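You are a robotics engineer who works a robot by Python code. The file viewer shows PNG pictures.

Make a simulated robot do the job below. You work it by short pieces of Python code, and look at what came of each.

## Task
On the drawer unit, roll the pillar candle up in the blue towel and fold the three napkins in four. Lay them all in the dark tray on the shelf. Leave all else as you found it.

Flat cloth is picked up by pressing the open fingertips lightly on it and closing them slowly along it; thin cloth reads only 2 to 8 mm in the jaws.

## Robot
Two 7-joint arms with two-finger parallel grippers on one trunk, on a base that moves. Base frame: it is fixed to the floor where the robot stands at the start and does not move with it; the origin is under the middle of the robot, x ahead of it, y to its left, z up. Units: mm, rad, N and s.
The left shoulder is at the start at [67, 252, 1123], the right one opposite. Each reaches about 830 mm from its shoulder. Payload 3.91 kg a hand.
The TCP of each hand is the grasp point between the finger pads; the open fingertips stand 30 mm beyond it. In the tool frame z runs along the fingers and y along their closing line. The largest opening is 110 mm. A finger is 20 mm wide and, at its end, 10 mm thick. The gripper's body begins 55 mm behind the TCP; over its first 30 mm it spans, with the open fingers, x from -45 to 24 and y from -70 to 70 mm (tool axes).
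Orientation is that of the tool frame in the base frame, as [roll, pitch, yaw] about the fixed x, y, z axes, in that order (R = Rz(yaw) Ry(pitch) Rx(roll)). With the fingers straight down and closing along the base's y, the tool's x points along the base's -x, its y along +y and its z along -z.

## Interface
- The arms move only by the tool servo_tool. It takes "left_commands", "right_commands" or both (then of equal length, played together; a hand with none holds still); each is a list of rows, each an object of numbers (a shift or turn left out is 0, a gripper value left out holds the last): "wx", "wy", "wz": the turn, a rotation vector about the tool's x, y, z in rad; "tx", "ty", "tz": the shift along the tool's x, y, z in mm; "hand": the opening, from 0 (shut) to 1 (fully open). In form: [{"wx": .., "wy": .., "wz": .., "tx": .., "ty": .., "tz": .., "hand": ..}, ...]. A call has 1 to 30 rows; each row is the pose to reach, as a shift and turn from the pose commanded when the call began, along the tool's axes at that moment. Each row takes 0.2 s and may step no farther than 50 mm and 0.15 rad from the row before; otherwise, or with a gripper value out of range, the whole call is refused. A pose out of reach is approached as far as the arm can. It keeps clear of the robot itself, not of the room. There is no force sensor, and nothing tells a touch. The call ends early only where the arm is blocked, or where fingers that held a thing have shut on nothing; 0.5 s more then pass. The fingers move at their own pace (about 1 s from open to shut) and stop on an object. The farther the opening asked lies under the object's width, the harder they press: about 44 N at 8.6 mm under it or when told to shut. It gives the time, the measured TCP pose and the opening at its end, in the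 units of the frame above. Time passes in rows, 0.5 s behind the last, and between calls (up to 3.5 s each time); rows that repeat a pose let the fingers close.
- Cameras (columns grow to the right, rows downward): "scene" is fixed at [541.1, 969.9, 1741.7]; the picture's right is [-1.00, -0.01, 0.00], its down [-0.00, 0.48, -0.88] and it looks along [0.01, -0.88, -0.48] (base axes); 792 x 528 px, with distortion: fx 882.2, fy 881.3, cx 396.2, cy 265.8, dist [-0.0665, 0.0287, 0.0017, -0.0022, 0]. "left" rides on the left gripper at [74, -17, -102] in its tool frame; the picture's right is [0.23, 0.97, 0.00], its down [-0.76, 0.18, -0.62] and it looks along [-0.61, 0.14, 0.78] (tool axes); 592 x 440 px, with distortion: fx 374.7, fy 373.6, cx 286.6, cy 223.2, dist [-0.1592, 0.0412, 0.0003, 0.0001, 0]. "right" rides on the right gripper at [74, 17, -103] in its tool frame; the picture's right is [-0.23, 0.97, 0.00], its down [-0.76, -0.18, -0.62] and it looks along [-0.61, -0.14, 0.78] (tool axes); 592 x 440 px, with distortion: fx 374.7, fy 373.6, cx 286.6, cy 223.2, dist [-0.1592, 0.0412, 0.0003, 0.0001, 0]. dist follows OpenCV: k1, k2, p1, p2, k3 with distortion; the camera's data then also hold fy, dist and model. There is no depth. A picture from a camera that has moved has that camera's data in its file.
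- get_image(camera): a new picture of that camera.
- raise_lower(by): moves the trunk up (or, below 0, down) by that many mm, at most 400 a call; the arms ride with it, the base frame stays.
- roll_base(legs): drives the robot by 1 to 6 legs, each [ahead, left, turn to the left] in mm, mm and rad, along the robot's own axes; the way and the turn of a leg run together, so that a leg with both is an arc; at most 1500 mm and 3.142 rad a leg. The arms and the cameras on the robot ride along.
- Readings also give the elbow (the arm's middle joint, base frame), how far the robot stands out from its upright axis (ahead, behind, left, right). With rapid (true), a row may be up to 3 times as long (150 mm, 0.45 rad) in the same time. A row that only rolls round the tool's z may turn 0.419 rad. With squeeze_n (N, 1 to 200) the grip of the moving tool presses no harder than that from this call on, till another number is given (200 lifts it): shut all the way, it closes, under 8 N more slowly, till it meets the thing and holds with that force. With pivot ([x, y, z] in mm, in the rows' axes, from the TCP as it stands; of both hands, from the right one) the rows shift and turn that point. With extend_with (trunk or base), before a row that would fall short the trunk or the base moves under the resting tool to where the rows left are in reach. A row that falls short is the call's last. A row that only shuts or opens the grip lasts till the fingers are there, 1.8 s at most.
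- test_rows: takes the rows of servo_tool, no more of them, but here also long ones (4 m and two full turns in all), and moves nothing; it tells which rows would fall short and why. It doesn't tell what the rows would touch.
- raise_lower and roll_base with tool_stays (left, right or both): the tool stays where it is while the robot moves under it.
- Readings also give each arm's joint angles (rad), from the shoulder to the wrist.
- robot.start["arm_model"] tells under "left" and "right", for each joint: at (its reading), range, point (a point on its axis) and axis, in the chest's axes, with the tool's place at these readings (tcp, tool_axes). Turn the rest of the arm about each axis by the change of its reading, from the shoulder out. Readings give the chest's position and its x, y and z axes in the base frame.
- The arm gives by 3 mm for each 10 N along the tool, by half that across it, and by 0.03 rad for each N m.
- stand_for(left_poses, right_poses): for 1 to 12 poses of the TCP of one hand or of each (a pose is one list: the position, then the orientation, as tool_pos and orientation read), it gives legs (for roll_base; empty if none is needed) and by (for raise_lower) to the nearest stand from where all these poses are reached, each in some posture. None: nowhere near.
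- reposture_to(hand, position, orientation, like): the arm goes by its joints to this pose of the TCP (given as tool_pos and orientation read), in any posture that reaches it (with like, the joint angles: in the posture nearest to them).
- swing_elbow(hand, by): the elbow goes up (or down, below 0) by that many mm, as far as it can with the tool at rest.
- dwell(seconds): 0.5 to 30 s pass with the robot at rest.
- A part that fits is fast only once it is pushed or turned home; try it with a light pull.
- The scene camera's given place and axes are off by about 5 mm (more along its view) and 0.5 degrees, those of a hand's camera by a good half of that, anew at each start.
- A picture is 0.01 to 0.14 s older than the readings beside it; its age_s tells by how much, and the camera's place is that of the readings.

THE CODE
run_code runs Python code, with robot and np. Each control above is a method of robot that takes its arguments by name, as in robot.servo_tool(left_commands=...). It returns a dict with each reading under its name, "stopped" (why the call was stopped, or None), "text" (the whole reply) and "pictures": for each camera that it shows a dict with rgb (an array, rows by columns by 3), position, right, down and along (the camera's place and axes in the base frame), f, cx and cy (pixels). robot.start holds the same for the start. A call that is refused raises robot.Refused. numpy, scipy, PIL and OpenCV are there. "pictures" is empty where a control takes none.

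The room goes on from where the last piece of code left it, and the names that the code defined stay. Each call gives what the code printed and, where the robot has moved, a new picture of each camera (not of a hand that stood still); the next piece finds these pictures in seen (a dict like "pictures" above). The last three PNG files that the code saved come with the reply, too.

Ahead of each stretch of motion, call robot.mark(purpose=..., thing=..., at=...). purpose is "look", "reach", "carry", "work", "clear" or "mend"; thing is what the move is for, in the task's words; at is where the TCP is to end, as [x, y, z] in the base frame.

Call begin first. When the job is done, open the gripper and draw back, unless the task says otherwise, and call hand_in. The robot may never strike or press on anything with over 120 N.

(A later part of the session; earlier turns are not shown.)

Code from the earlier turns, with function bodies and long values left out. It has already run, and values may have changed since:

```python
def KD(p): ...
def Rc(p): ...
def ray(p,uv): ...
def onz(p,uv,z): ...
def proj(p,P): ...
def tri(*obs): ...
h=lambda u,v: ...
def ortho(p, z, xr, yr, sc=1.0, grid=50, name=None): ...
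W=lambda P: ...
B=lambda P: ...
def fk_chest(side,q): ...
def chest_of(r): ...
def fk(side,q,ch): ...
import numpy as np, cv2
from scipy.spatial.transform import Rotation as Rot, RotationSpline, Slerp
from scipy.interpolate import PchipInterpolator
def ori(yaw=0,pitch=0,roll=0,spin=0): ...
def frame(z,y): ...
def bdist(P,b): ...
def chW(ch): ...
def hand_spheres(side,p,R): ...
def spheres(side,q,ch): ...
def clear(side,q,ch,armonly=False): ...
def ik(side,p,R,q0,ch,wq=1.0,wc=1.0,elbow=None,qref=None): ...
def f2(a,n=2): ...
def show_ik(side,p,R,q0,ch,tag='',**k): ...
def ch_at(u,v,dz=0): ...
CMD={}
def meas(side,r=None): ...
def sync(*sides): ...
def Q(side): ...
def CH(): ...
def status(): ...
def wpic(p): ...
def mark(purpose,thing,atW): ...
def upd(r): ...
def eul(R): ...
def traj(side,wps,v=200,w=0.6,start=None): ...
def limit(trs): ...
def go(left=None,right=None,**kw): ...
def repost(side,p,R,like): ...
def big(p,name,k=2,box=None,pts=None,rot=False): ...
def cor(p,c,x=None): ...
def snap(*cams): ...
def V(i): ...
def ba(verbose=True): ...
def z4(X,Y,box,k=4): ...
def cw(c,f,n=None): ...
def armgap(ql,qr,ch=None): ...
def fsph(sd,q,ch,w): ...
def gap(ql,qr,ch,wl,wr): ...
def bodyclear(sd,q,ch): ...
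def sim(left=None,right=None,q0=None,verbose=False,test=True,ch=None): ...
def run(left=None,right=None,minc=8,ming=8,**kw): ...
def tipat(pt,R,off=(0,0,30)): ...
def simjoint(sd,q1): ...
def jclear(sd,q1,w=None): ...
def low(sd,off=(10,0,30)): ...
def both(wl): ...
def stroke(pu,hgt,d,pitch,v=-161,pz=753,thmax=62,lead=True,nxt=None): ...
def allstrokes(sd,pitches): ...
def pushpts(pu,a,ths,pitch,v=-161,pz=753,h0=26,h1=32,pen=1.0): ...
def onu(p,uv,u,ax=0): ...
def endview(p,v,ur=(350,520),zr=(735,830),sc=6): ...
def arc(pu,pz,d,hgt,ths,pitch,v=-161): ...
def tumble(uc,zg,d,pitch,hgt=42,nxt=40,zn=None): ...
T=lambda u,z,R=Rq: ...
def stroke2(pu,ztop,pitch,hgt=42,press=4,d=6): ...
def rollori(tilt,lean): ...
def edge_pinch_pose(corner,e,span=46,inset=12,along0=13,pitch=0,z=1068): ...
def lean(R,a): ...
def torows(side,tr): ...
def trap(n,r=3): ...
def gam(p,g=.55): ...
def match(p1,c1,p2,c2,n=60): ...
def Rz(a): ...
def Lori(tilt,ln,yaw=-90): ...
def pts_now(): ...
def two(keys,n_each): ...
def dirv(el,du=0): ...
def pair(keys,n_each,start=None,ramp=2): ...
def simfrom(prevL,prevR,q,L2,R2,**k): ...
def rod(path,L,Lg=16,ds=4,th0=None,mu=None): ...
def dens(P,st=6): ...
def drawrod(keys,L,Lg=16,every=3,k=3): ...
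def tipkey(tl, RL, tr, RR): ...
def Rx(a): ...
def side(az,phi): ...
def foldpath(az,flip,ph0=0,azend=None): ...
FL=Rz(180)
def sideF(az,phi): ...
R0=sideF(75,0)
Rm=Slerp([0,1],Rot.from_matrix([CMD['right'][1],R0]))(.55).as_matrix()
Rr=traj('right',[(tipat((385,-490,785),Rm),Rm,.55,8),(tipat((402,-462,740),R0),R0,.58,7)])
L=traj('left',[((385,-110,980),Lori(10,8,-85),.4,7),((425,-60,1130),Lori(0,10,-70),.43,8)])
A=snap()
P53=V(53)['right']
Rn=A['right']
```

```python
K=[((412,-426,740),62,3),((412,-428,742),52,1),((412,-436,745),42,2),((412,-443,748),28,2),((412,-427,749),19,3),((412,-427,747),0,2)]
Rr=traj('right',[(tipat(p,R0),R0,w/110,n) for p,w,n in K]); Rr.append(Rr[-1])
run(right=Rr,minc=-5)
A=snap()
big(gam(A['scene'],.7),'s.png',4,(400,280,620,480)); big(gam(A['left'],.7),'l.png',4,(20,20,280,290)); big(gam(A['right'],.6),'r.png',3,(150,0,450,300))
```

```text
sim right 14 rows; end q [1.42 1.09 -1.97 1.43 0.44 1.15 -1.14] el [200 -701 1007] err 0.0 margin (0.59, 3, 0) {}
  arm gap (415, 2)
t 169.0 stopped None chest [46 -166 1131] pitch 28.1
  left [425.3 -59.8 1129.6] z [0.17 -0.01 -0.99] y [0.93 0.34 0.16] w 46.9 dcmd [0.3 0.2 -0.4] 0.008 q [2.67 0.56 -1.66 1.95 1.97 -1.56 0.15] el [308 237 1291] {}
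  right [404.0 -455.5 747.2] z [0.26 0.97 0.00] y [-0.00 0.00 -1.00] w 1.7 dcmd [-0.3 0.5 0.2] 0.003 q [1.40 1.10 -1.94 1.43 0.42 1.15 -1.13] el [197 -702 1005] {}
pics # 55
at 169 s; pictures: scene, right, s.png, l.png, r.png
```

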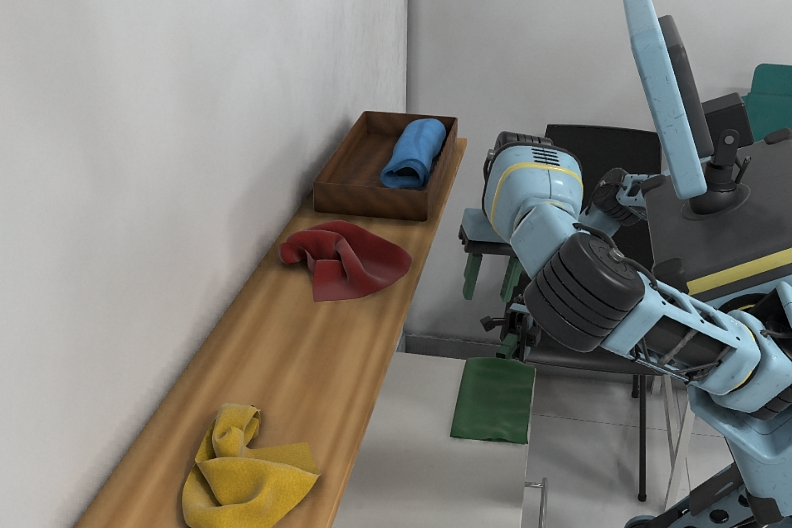

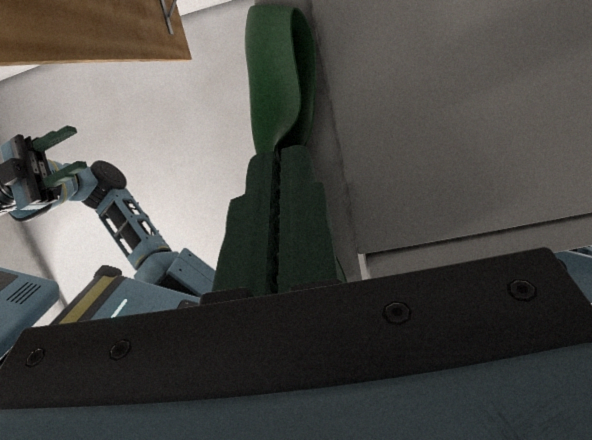

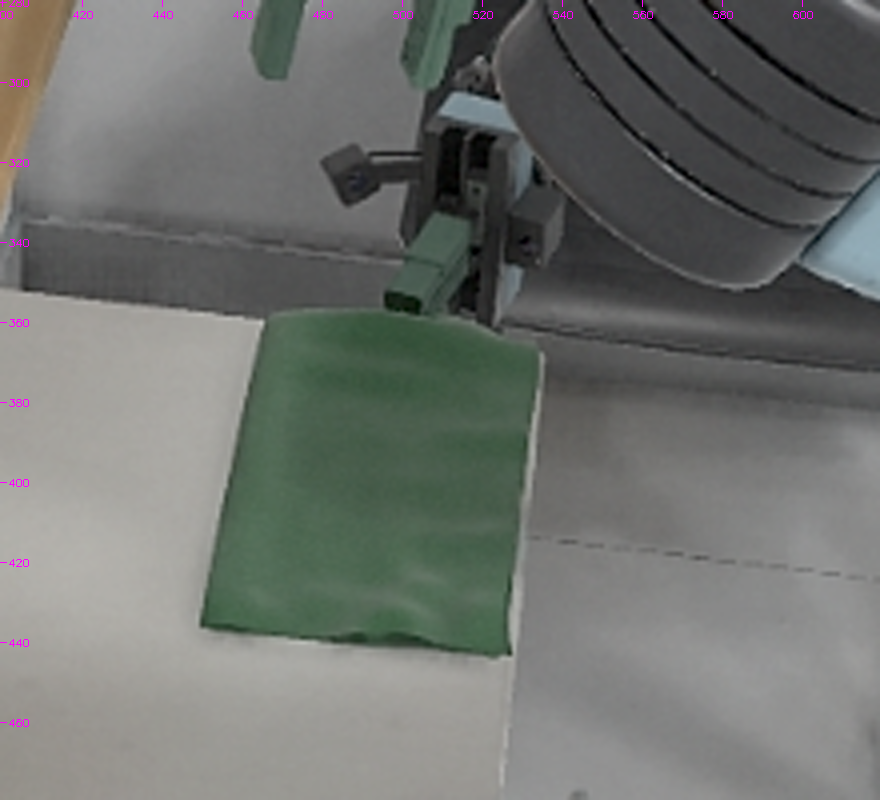

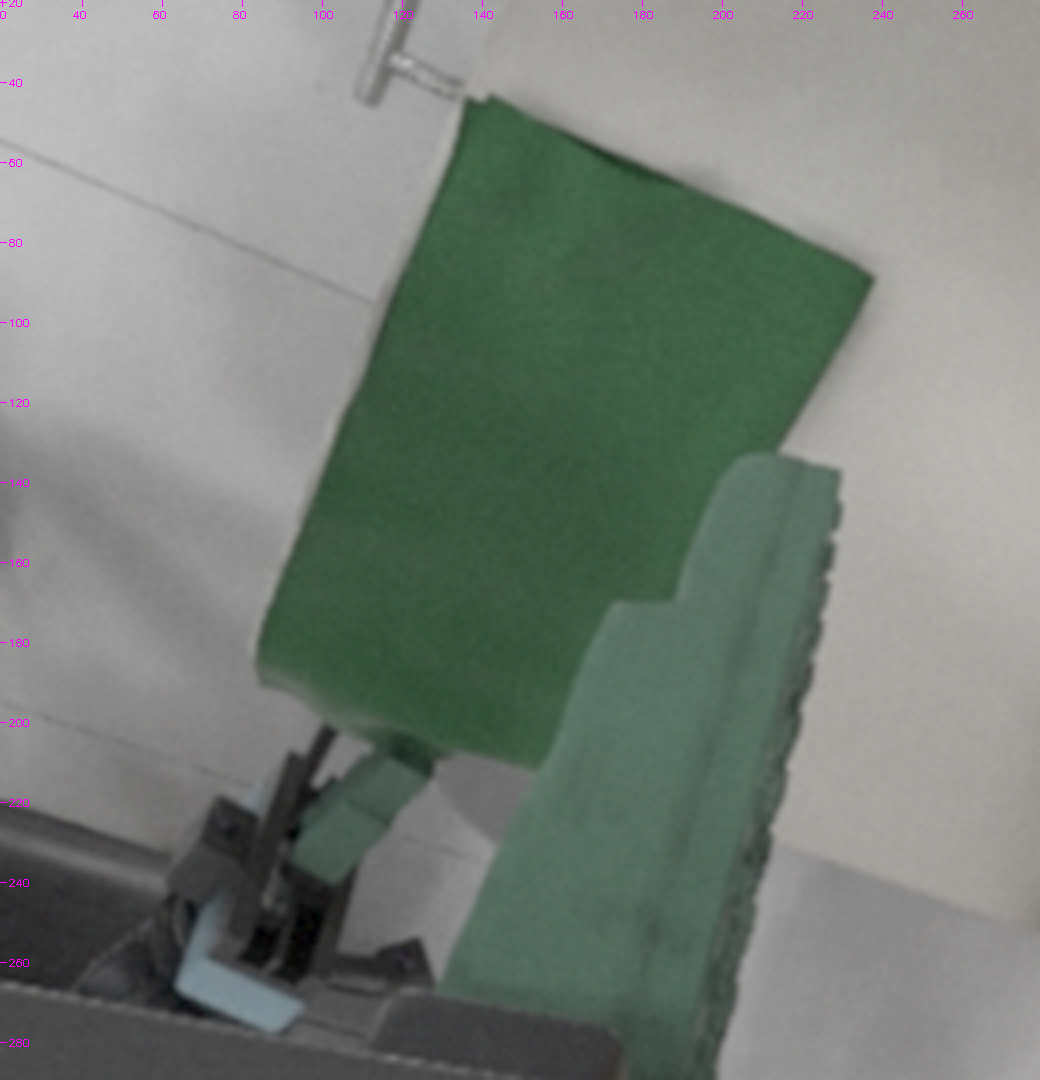

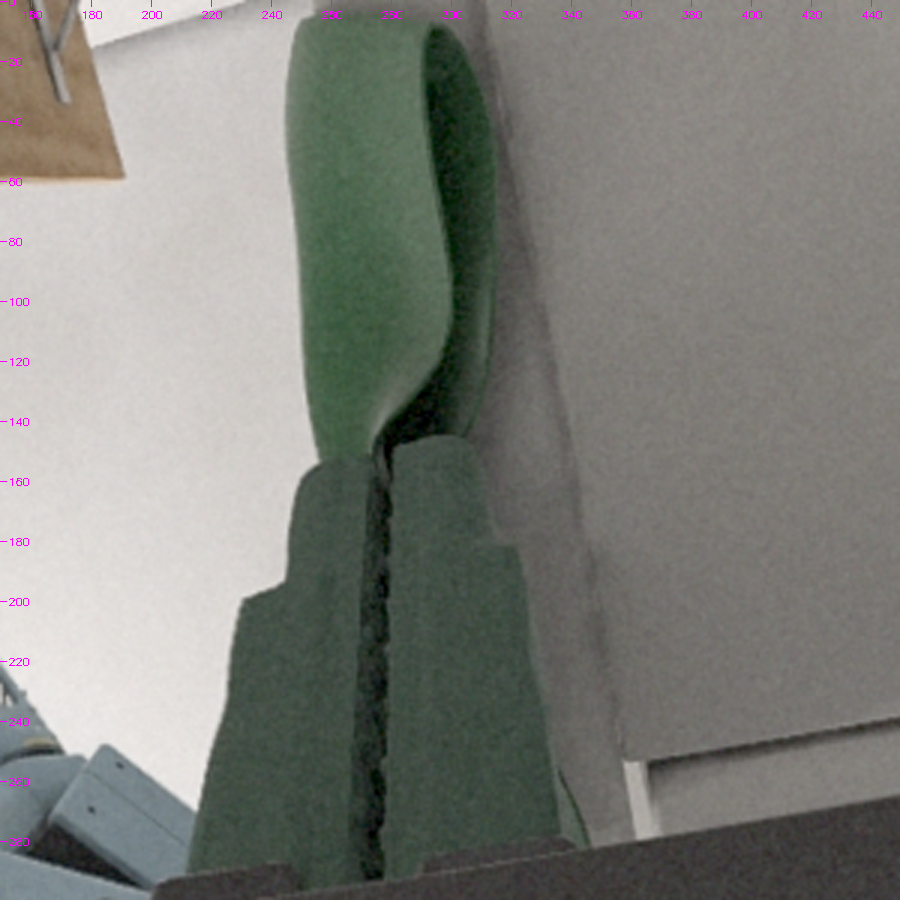

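```python
S,Lc,Rn=A['scene'],A['left'],A['right']
p,R=meas('right')
pts=[p+R@np.array(x) for x in [(10,-11,30),(-10,-11,30),(10,-1,30),(-10,-1,30)]]
edge=[(u,-420,749.5) for u in (343,480,520,600,700,790)]
big(gam(S,.7),'s.png',8,(440,325,545,385),pts=pts+edge[:3]); big(gam(Lc,.7),'l.png',5,(70,170,330,280),pts=pts+edge)
print(np.round(pts,0))
# vertical dark line on the side, from two views of the same posture
def ray(c,uv): a=onu(c,uv,-420,1); return c['position'],a-c['position']
for c,uv in ((V(54)['right'],h(880,387)),(V(54)['right'],h(1184,336)),(Rn,(380,251)),(Rn,(449,239)),(V(53)['right'],h(401,290))):
    o_,d=ray(c,uv); print(f2(o_,1),f2(o_+d,1),'du/dv %.4f'%(d[0]/d[1]))
big(gam(V(53)['right'],.7),'r.png',4,(140,80,300,260))
```

```text
[[ 421. -429.  758.]
 [ 402. -424.  758.]
 [ 421. -429.  748.]
 [ 402. -424.  748.]]
Traceback (most recent call last):
  File "code43", line 3, in onu
    d=ray(p,uv); o=np.array(p['position'],float)
  File "code112", line 8, in ray
    def ray(c,uv): a=onu(c,uv,-420,1); return c['position'],a-c['position']
                     ~~~^^^^^^^^^^^^^
  File "code43", line 3, in onu
    d=ray(p,uv); o=np.array(p['position'],float)
  File "code112", line 8, in ray
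    def ray(c,uv): a=onu(c,uv,-420,1); return c['position'],a-c['position']
                     ~~~^^^^^^^^^^^^^
RecursionError: maximum recursion depth exceeded
at 169 s; pictures: s.png, l.png
```

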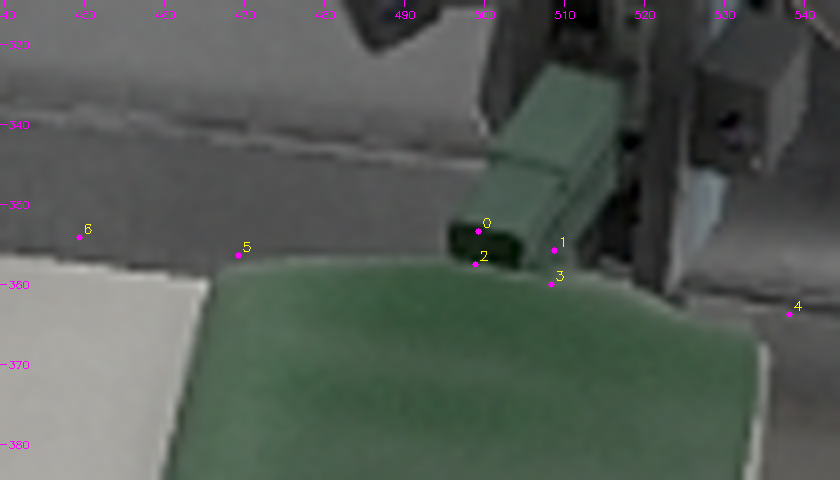

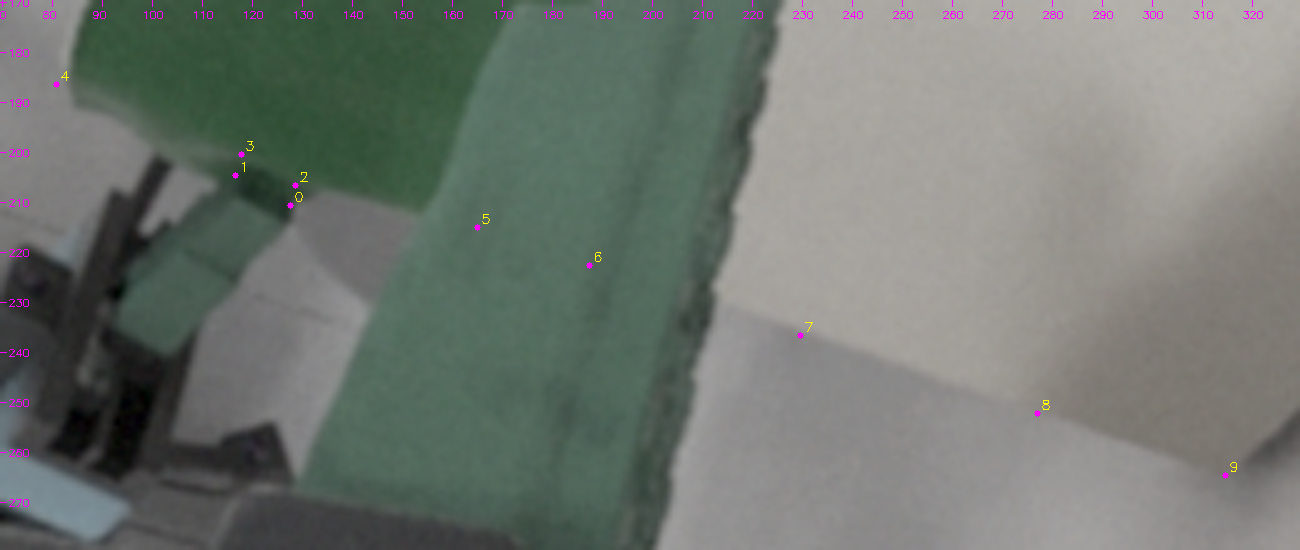

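```python
src=open('lib1.py').read(); i=src.find('def ray('); print(src[i:i+420] if i>=0 else 'no ray in lib1')
def ray(p,uv):
    K=np.array([[p['f'],0,p['cx']],[0,p.get('fy',p['f']),p['cy']],[0,0,1.]])
    x=cv2.undistortPointsIter(np.array([[uv]],float),K,np.array(p['dist'],float),None,None,(3,50,1e-9))[0,0] if hasattr(cv2,'undistortPointsIter') else cv2.undistortPoints(np.array([[uv]],float),K,np.array(p['dist'],float))[0,0]
    d=np.array(p['right'])*x[0]+np.array(p['down'])*x[1]+np.array(p['along']); return d/np.linalg.norm(d)
if i>=0:
    j=src.find('\ndef ',i+5); exec(src[i:j])
print('check',f2(onz(V(53)['left'],h(847,174),751.5),1), proj(V(53)['left'],onz(V(53)['left'],(20,400),751.5)))
R0=sideF(85,0)
K=[((412,-430,741),58,4),((412,-419,738),60,2)]
Rr=traj('right',[(tipat(p,R0),R0,w/110,n) for p,w,n in K])
mark('mend','green napkin',Rr[-1][0])
run(right=Rr,minc=-5)
A=snap()
big(gam(A['right'],.6),'r.png',3,(150,0,450,300)); big(gam(A['left'],.7),'l.png',5,(70,170,330,280))
```

```text
no ray in lib1
check [478.3 -170.2 751.5] [ 20. 400.]
sim right 6 rows; end q [1.45 0.99 -1.98 1.27 0.30 1.29 -1.03] el [225 -681 993] err 0.0 margin (0.59, 3, 4) {}
  arm gap (408, 5)
t 170.8 stopped None chest [46 -166 1132] pitch 28.0
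  left [425.3 -59.8 1129.7] z [0.17 -0.01 -0.99] y [0.93 0.34 0.16] w 46.9 dcmd [0.3 0.2 -0.3] 0.008 q [2.67 0.56 -1.67 1.95 1.97 -1.56 0.15] el [308 238 1292] {}
  right [409.2 -448.0 737.9] z [0.09 1.00 -0.00] y [-0.00 -0.00 -1.00] w 60.7 dcmd [-0.2 0.9 -0.1] 0.003 q [1.45 0.98 -1.99 1.27 0.31 1.29 -1.04] el [227 -680 995] {}
pics # 56
at 171 s; pictures: scene, right, r.png, l.png
```

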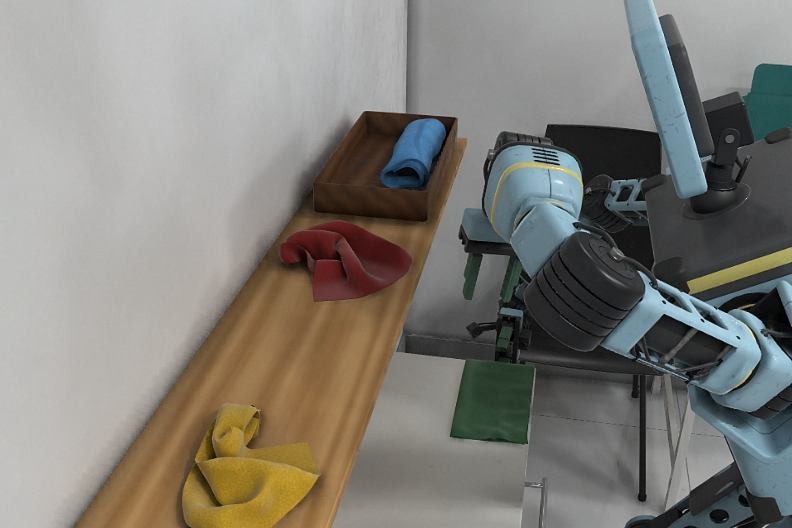

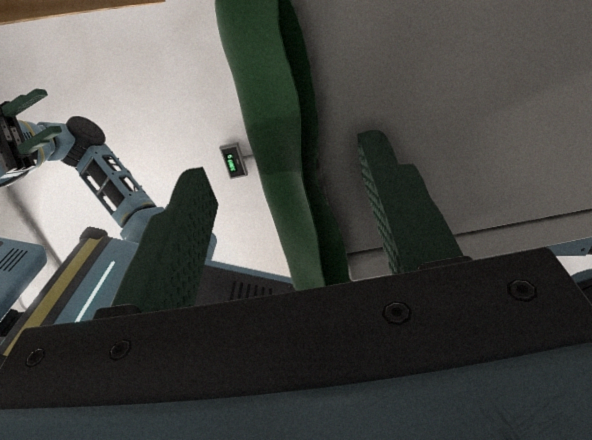

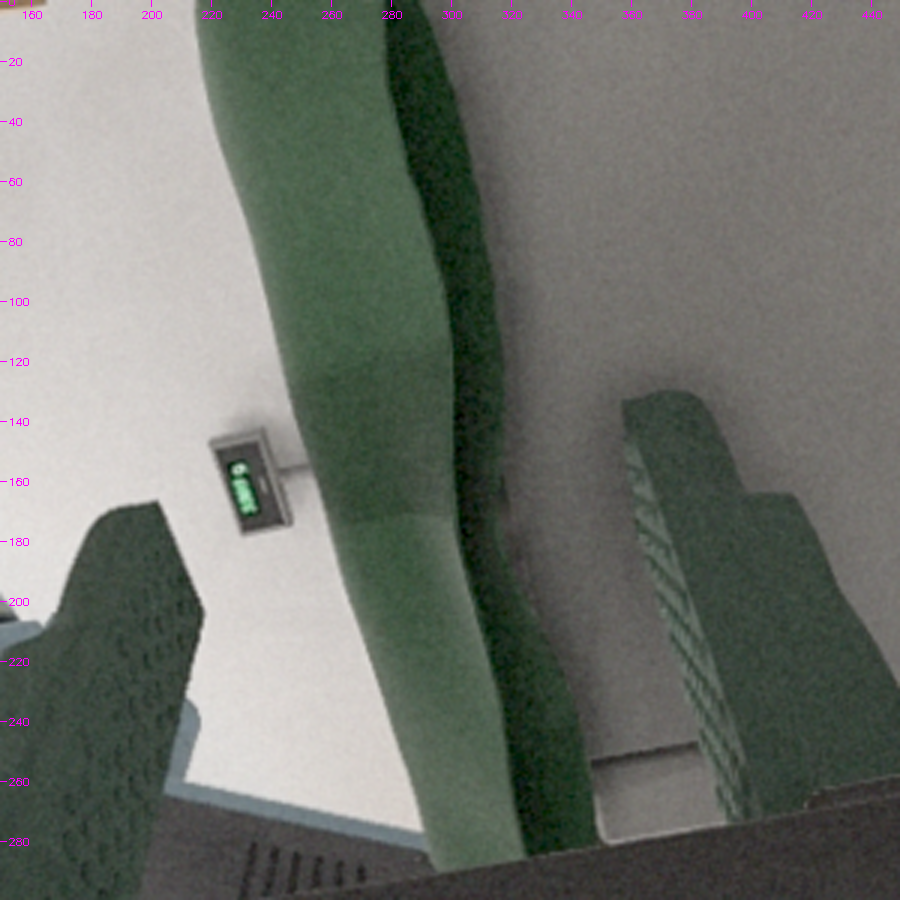

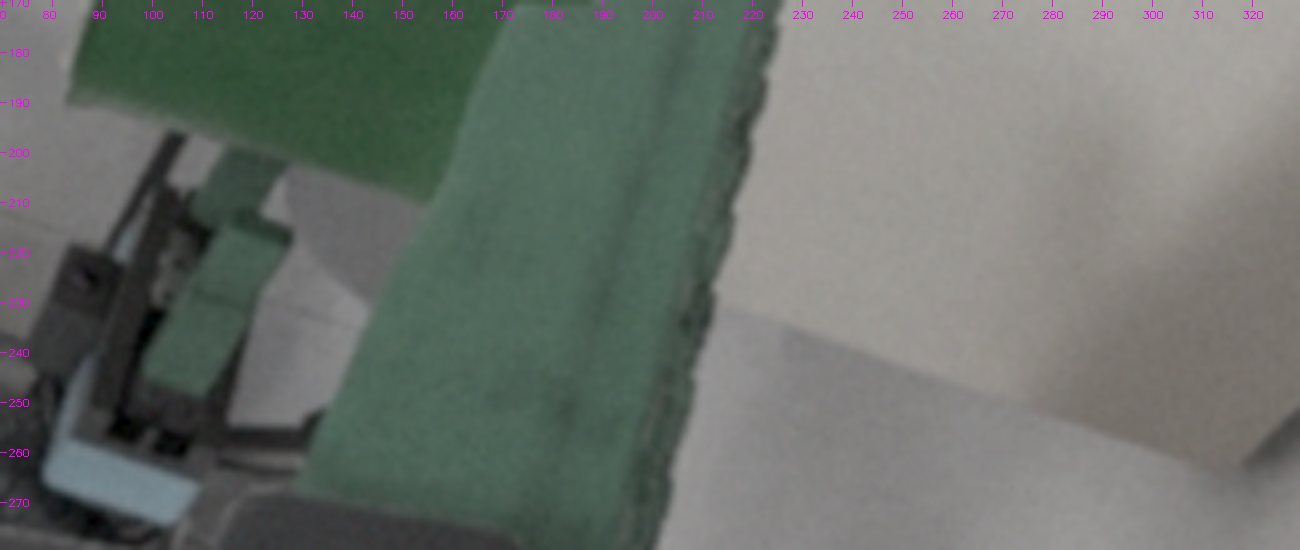

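```python
obs=[(V(54)['right'],h(880,387)),(V(54)['right'],h(1184,336)),(V(55)['right'],(380,251)),(V(55)['right'],(449,239)),(V(55)['right'],(590,214)),(V(56)['right'],(360,250.5)),(V(56)['right'],(480,228)),(V(56)['right'],(590,210))]
M=[];bb=[]
for c,uv in obs:
    d=ray(c,uv); o_=np.array(c['position']); print(f2(o_,1),[f2(onu(c,uv,v,1),1) for v in (-420,-415)])
    n=np.array([-d[1],d[0]]); n/=np.linalg.norm(n); M.append(n); bb.append(n@o_[:2])
print(np.linalg.lstsq(np.array(M),np.array(bb),rcond=None)[0])
ims=[robot.get_image(camera='right')['pictures']['right']['rgb'].astype(float) for _ in range(6)]
d=dict(A['right']); d['rgb']=np.clip((np.mean(ims,0)-5)*3.5,0,255).astype(np.uint8); big(d,'r.png',6,(250,80,410,240))
```

```text
[438.5 -607.5 719.0] ['[360.1 -420.0 665.6]', '[358.0 -415.0 664.2]']
[438.5 -607.5 719.0] ['[358.2 -420.0 579.7]', '[356.0 -415.0 576.0]']
[448.5 -573.0 726.7] ['[361.8 -420.0 711.9]', '[359.0 -415.0 711.4]']
[448.5 -573.0 726.7] ['[361.6 -420.0 679.8]', '[358.7 -415.0 678.3]']
[448.5 -573.0 726.7] ['[360.5 -420.0 611.1]', '[357.6 -415.0 607.4]']
[473.3 -556.0 717.9] ['[363.6 -420.0 711.7]', '[359.6 -415.0 711.5]']
[473.3 -556.0 717.9] ['[363.8 -420.0 655.9]', '[359.8 -415.0 653.6]']
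[473.3 -556.0 717.9] ['[361.9 -420.0 601.7]', '[357.8 -415.0 597.5]']
[ 355.4 -410.3]
at 171 s; pictures: r.png
```

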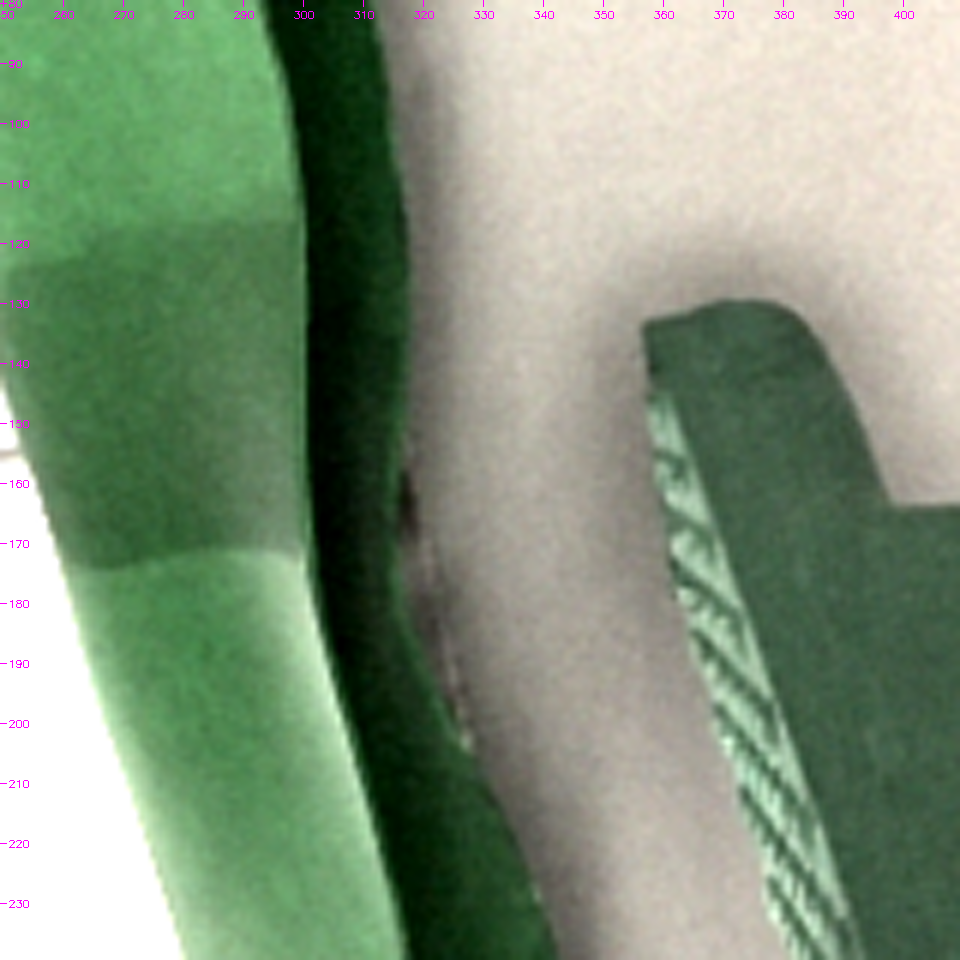

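```python
go(right=traj('right',[(tipat((412,-414.5,738),R0),R0,None,1)])); status()
p,R=meas('right'); tv=(p+R[:,2]*30)[1]; print('tip v',tv)
A=snap('right'); big(gam(A['right'],.6),'l.png',3,(150,0,450,300))
vin=min(tv,-414.5)-0.5
K=[((412,vin,744),46,2),((412,vin-7,747),32,2),((412,vin-12,750),24,1)]
go(right=traj('right',[(tipat(p,R0),R0,w/110,n) for p,w,n in K])); status()
A=snap('right','left')
big(gam(A['right'],.6),'r.png',4,(190,20,420,280))
```

```text
t 171.3 stopped None chest [46 -166 1132] pitch 28.0
  left [425.4 -59.7 1129.6] z [0.17 -0.01 -0.99] y [0.93 0.34 0.16] w 46.9 dcmd [0.4 0.3 -0.4] 0.008 q [2.67 0.56 -1.67 1.95 1.97 -1.56 0.15] el [308 238 1292] {}
  right [409.4 -444.0 738.1] z [0.09 1.00 -0.00] y [-0.00 -0.00 -1.00] w 60.7 dcmd [-0.0 0.4 0.1] 0.003 q [1.45 0.98 -1.99 1.28 0.31 1.28 -1.04] el [228 -680 995] {}
tip v -414.1089628263137
pics # 57
t 172.7 stopped None chest [46 -166 1132] pitch 28.0
  left [425.3 -59.8 1129.6] z [0.17 -0.01 -0.99] y [0.93 0.34 0.16] w 46.9 dcmd [0.3 0.2 -0.4] 0.008 q [2.67 0.56 -1.67 1.95 1.97 -1.56 0.15] el [308 238 1292] {}
  right [409.4 -456.7 750.1] z [0.09 1.00 -0.00] y [-0.00 -0.00 -1.00] w 23.8 dcmd [-0.0 0.2 0.1] 0.004 q [1.47 1.02 -1.99 1.30 0.29 1.29 -1.02] el [222 -688 1004] {}
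pics # 58
at 173 s; pictures: scene, right, l.png, r.png
```

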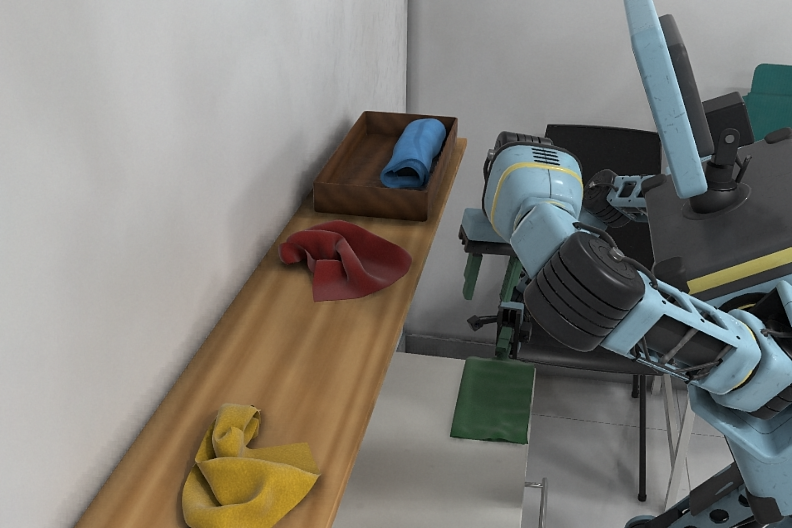

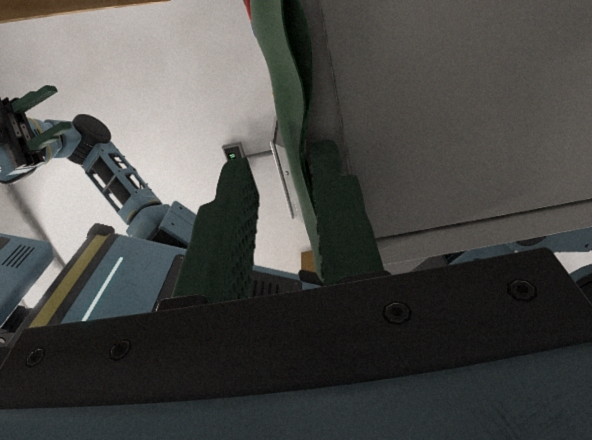

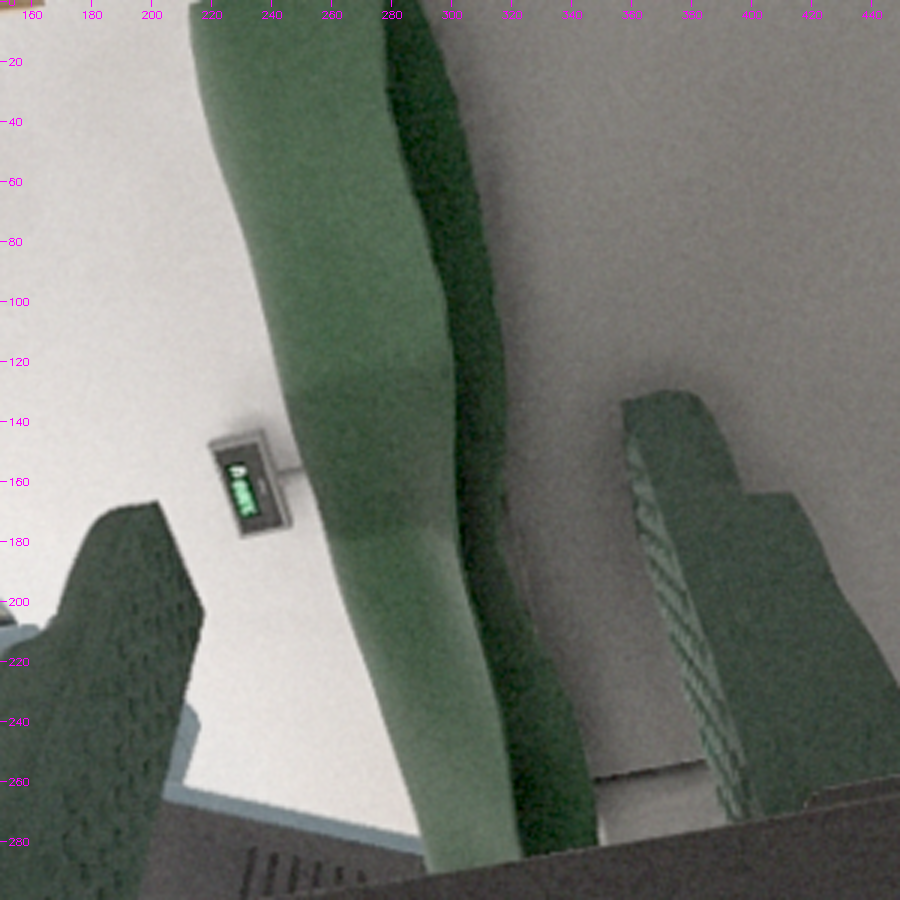

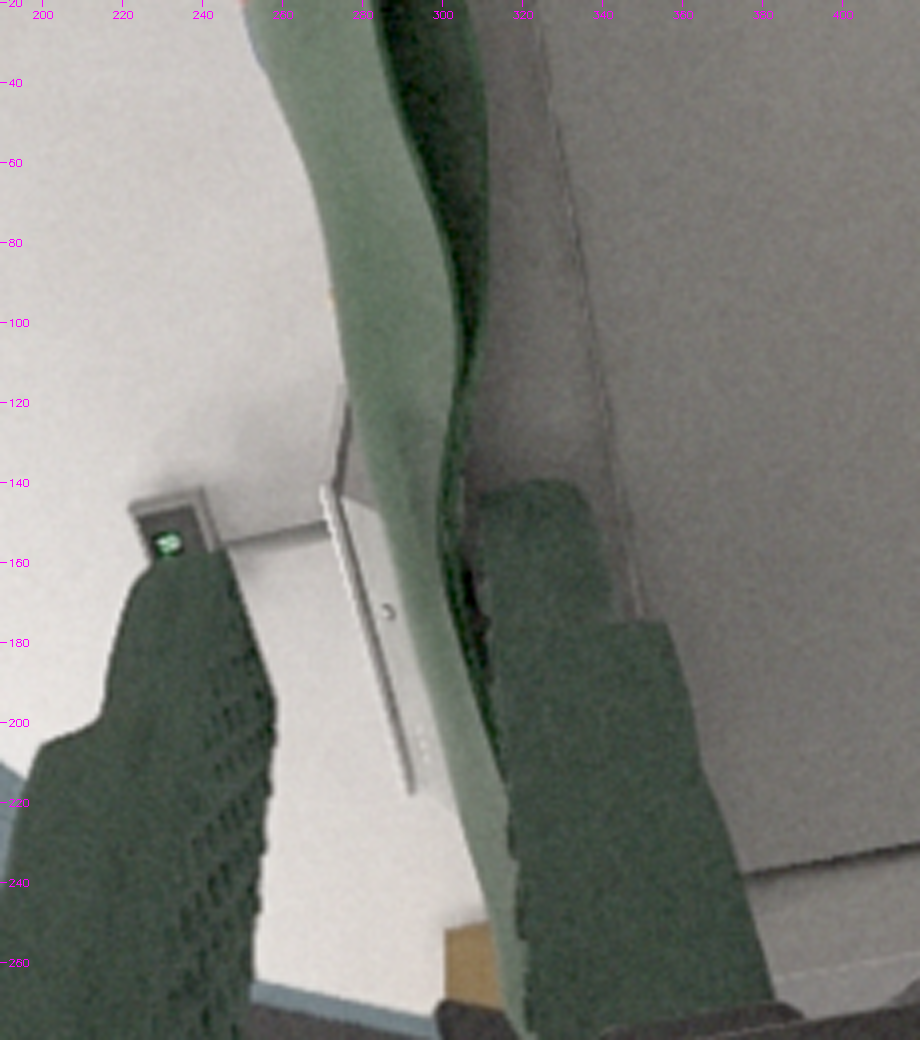

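```python
K=[((412,-415,751),22,2),((412,-415,748),0,2)]
Rr=traj('right',[(tipat(p,R0),R0,w/110,n) for p,w,n in K]); Rr.append(Rr[-1])
mark('reach','green napkin',Rr[-1][0])
go(right=Rr); status()
A=snap()
big(gam(A['right'],.6),'r.png',4,(190,0,420,280)); big(gam(A['left'],.7),'l.png',4,(20,20,280,290))
```

```text
t 174.3 stopped None chest [46 -166 1132] pitch 28.0
  left [425.3 -59.7 1129.6] z [0.17 -0.01 -0.99] y [0.93 0.34 0.16] w 46.9 dcmd [0.3 0.3 -0.4] 0.008 q [2.67 0.56 -1.67 1.95 1.97 -1.56 0.15] el [308 238 1292] {}
  right [409.4 -444.6 748.3] z [0.09 1.00 -0.00] y [-0.00 -0.00 -1.00] w 2.6 dcmd [-0.0 0.3 0.3] 0.004 q [1.46 1.01 -1.98 1.32 0.30 1.26 -1.02] el [224 -686 1001] {}
pics # 59
at 174 s; pictures: scene, right, r.png, l.png
```

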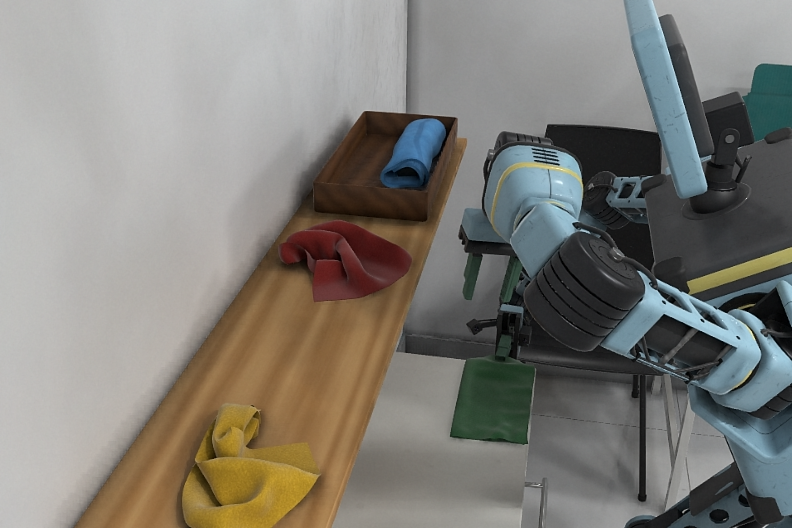

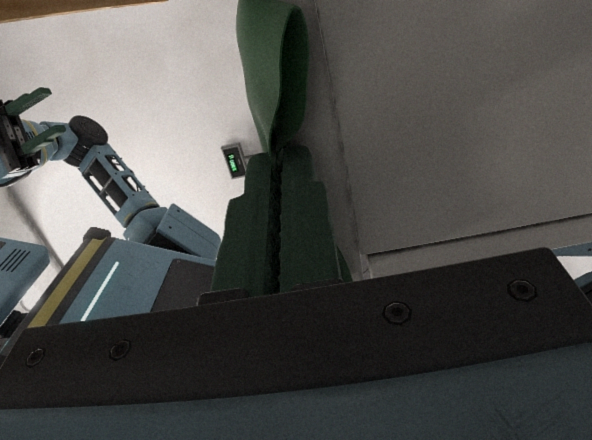

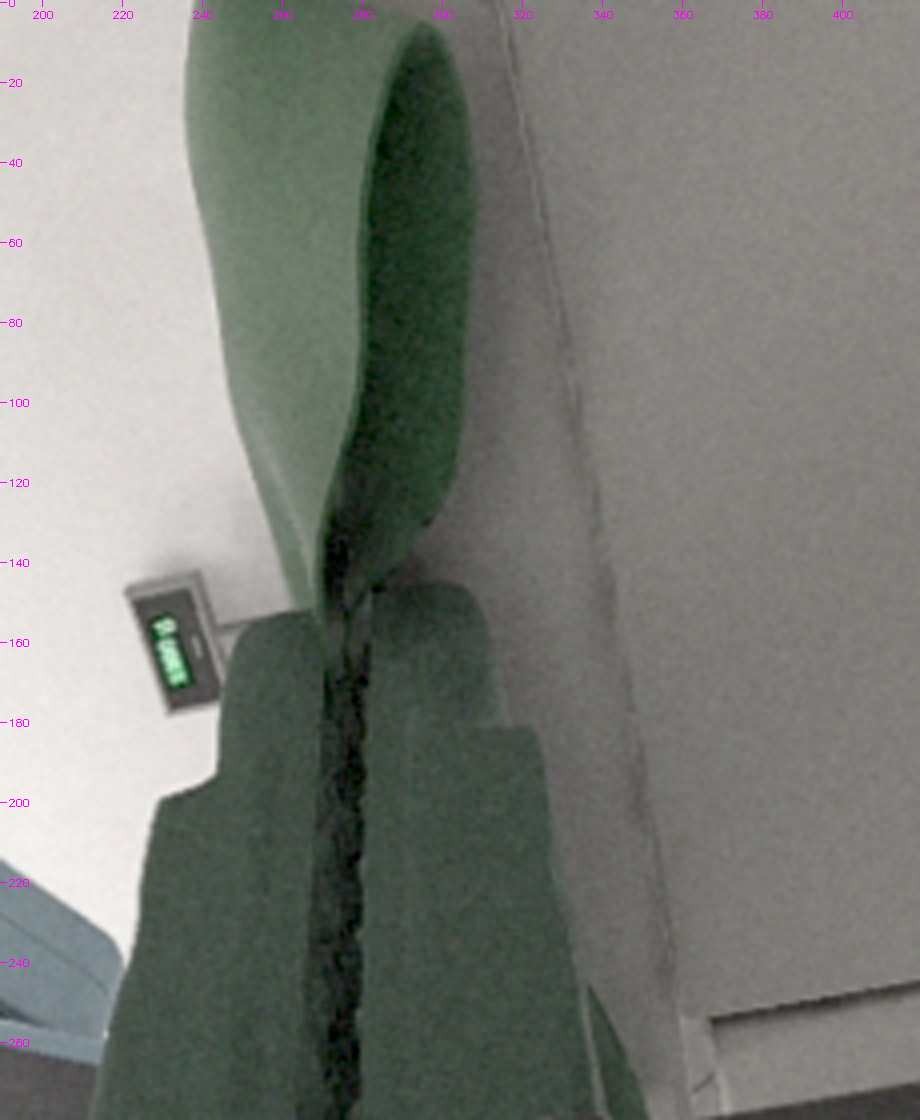

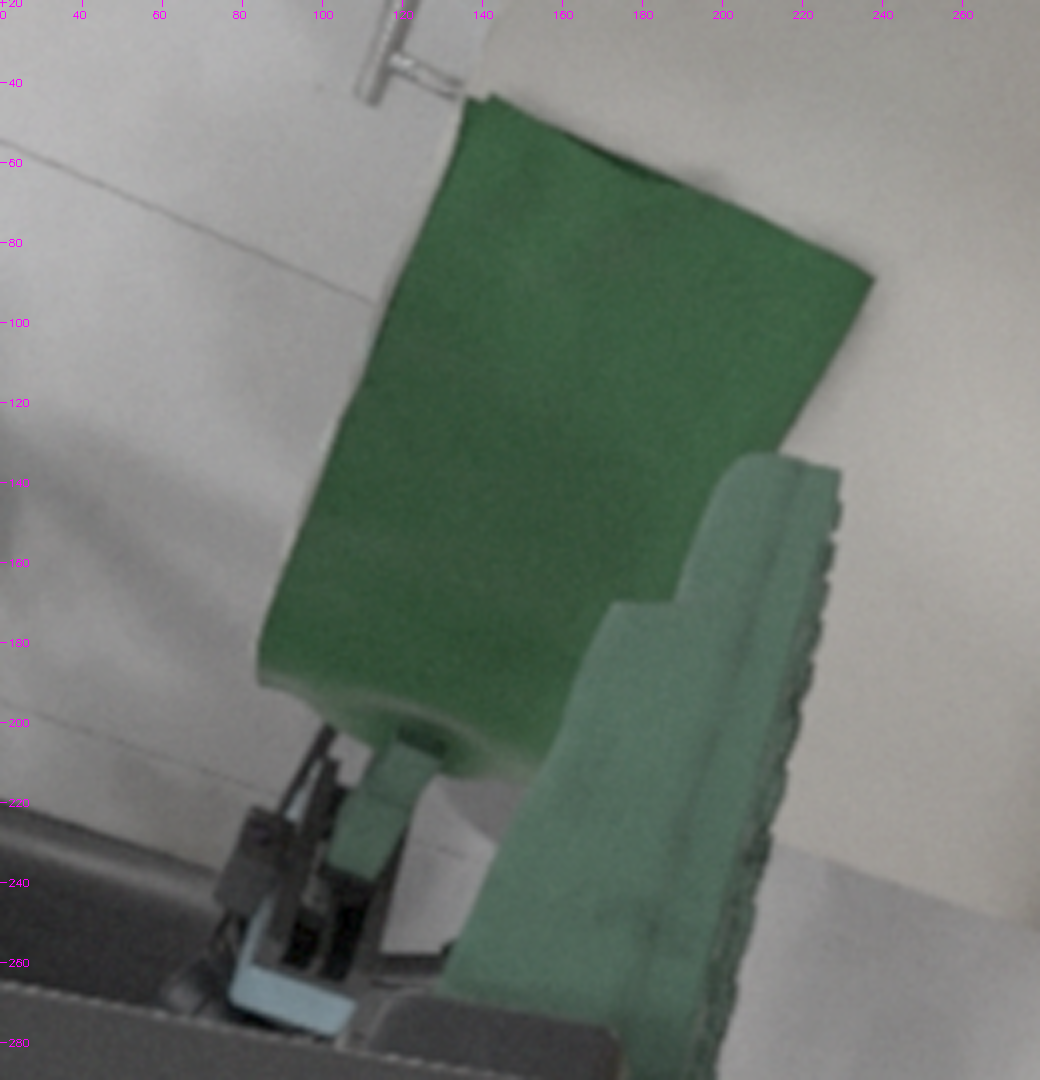

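```python
def tiptraj(sd,K,hand=0.,ramp=2):
    p0=CMD[sd][0]+CMD[sd][1][:,2]*30; P=[p0]+[np.array(k[0],float) for k in K]; Rs=[CMD[sd][1]]+[k[1] for k in K]
    T=np.r_[0,np.cumsum([k[2] for k in K])]; n=T[-1]; t=np.minimum(trap(n,ramp)*n,n)
    pp=PchipInterpolator(T,np.array(P))(t); RR=Slerp(T,Rot.from_matrix(np.array(Rs)))(t).as_matrix()
    return [(pp[i]-RR[i][:,2]*30,RR[i],hand) for i in range(n)]
Rr=tiptraj('right',[((412,-460,790),sideF(84,26),5),((412,-500,851),sideF(83,55),5)])
mark('work','green napkin',Rr[-1][0])
run(right=Rr)
A=snap()
big(gam(A['scene'],.7),'s.png',4,(400,280,620,480)); big(gam(A['right'],.6),'r.png',2); big(gam(A['left'],.7),'l.png',4,(0,60,260,330))
```

```text
sim right 10 rows; end q [2.27 1.50 -2.09 2.01 -1.12 0.92 0.30] el [117 -748 1119] err 0.2 margin (0.42, 3, 6) {}
  arm gap (410, 0)
t 176.7 stopped None chest [46 -166 1132] pitch 28.0
  left [425.4 -59.5 1129.2] z [0.17 -0.01 -0.99] y [0.93 0.34 0.16] w 46.9 dcmd [0.4 0.5 -0.8] 0.008 q [2.67 0.56 -1.67 1.95 1.97 -1.56 0.15] el [309 238 1291] {}
  right [409.1 -516.4 875.3] z [0.12 0.57 -0.81] y [0.00 -0.82 -0.57] w 2.6 dcmd [0.8 0.7 -0.1] 0.003 q [2.25 1.50 -2.07 2.02 -1.13 0.92 0.30] el [117 -748 1118] {}
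pics # 60
at 177 s; pictures: scene, right, s.png, r.png, l.png
```

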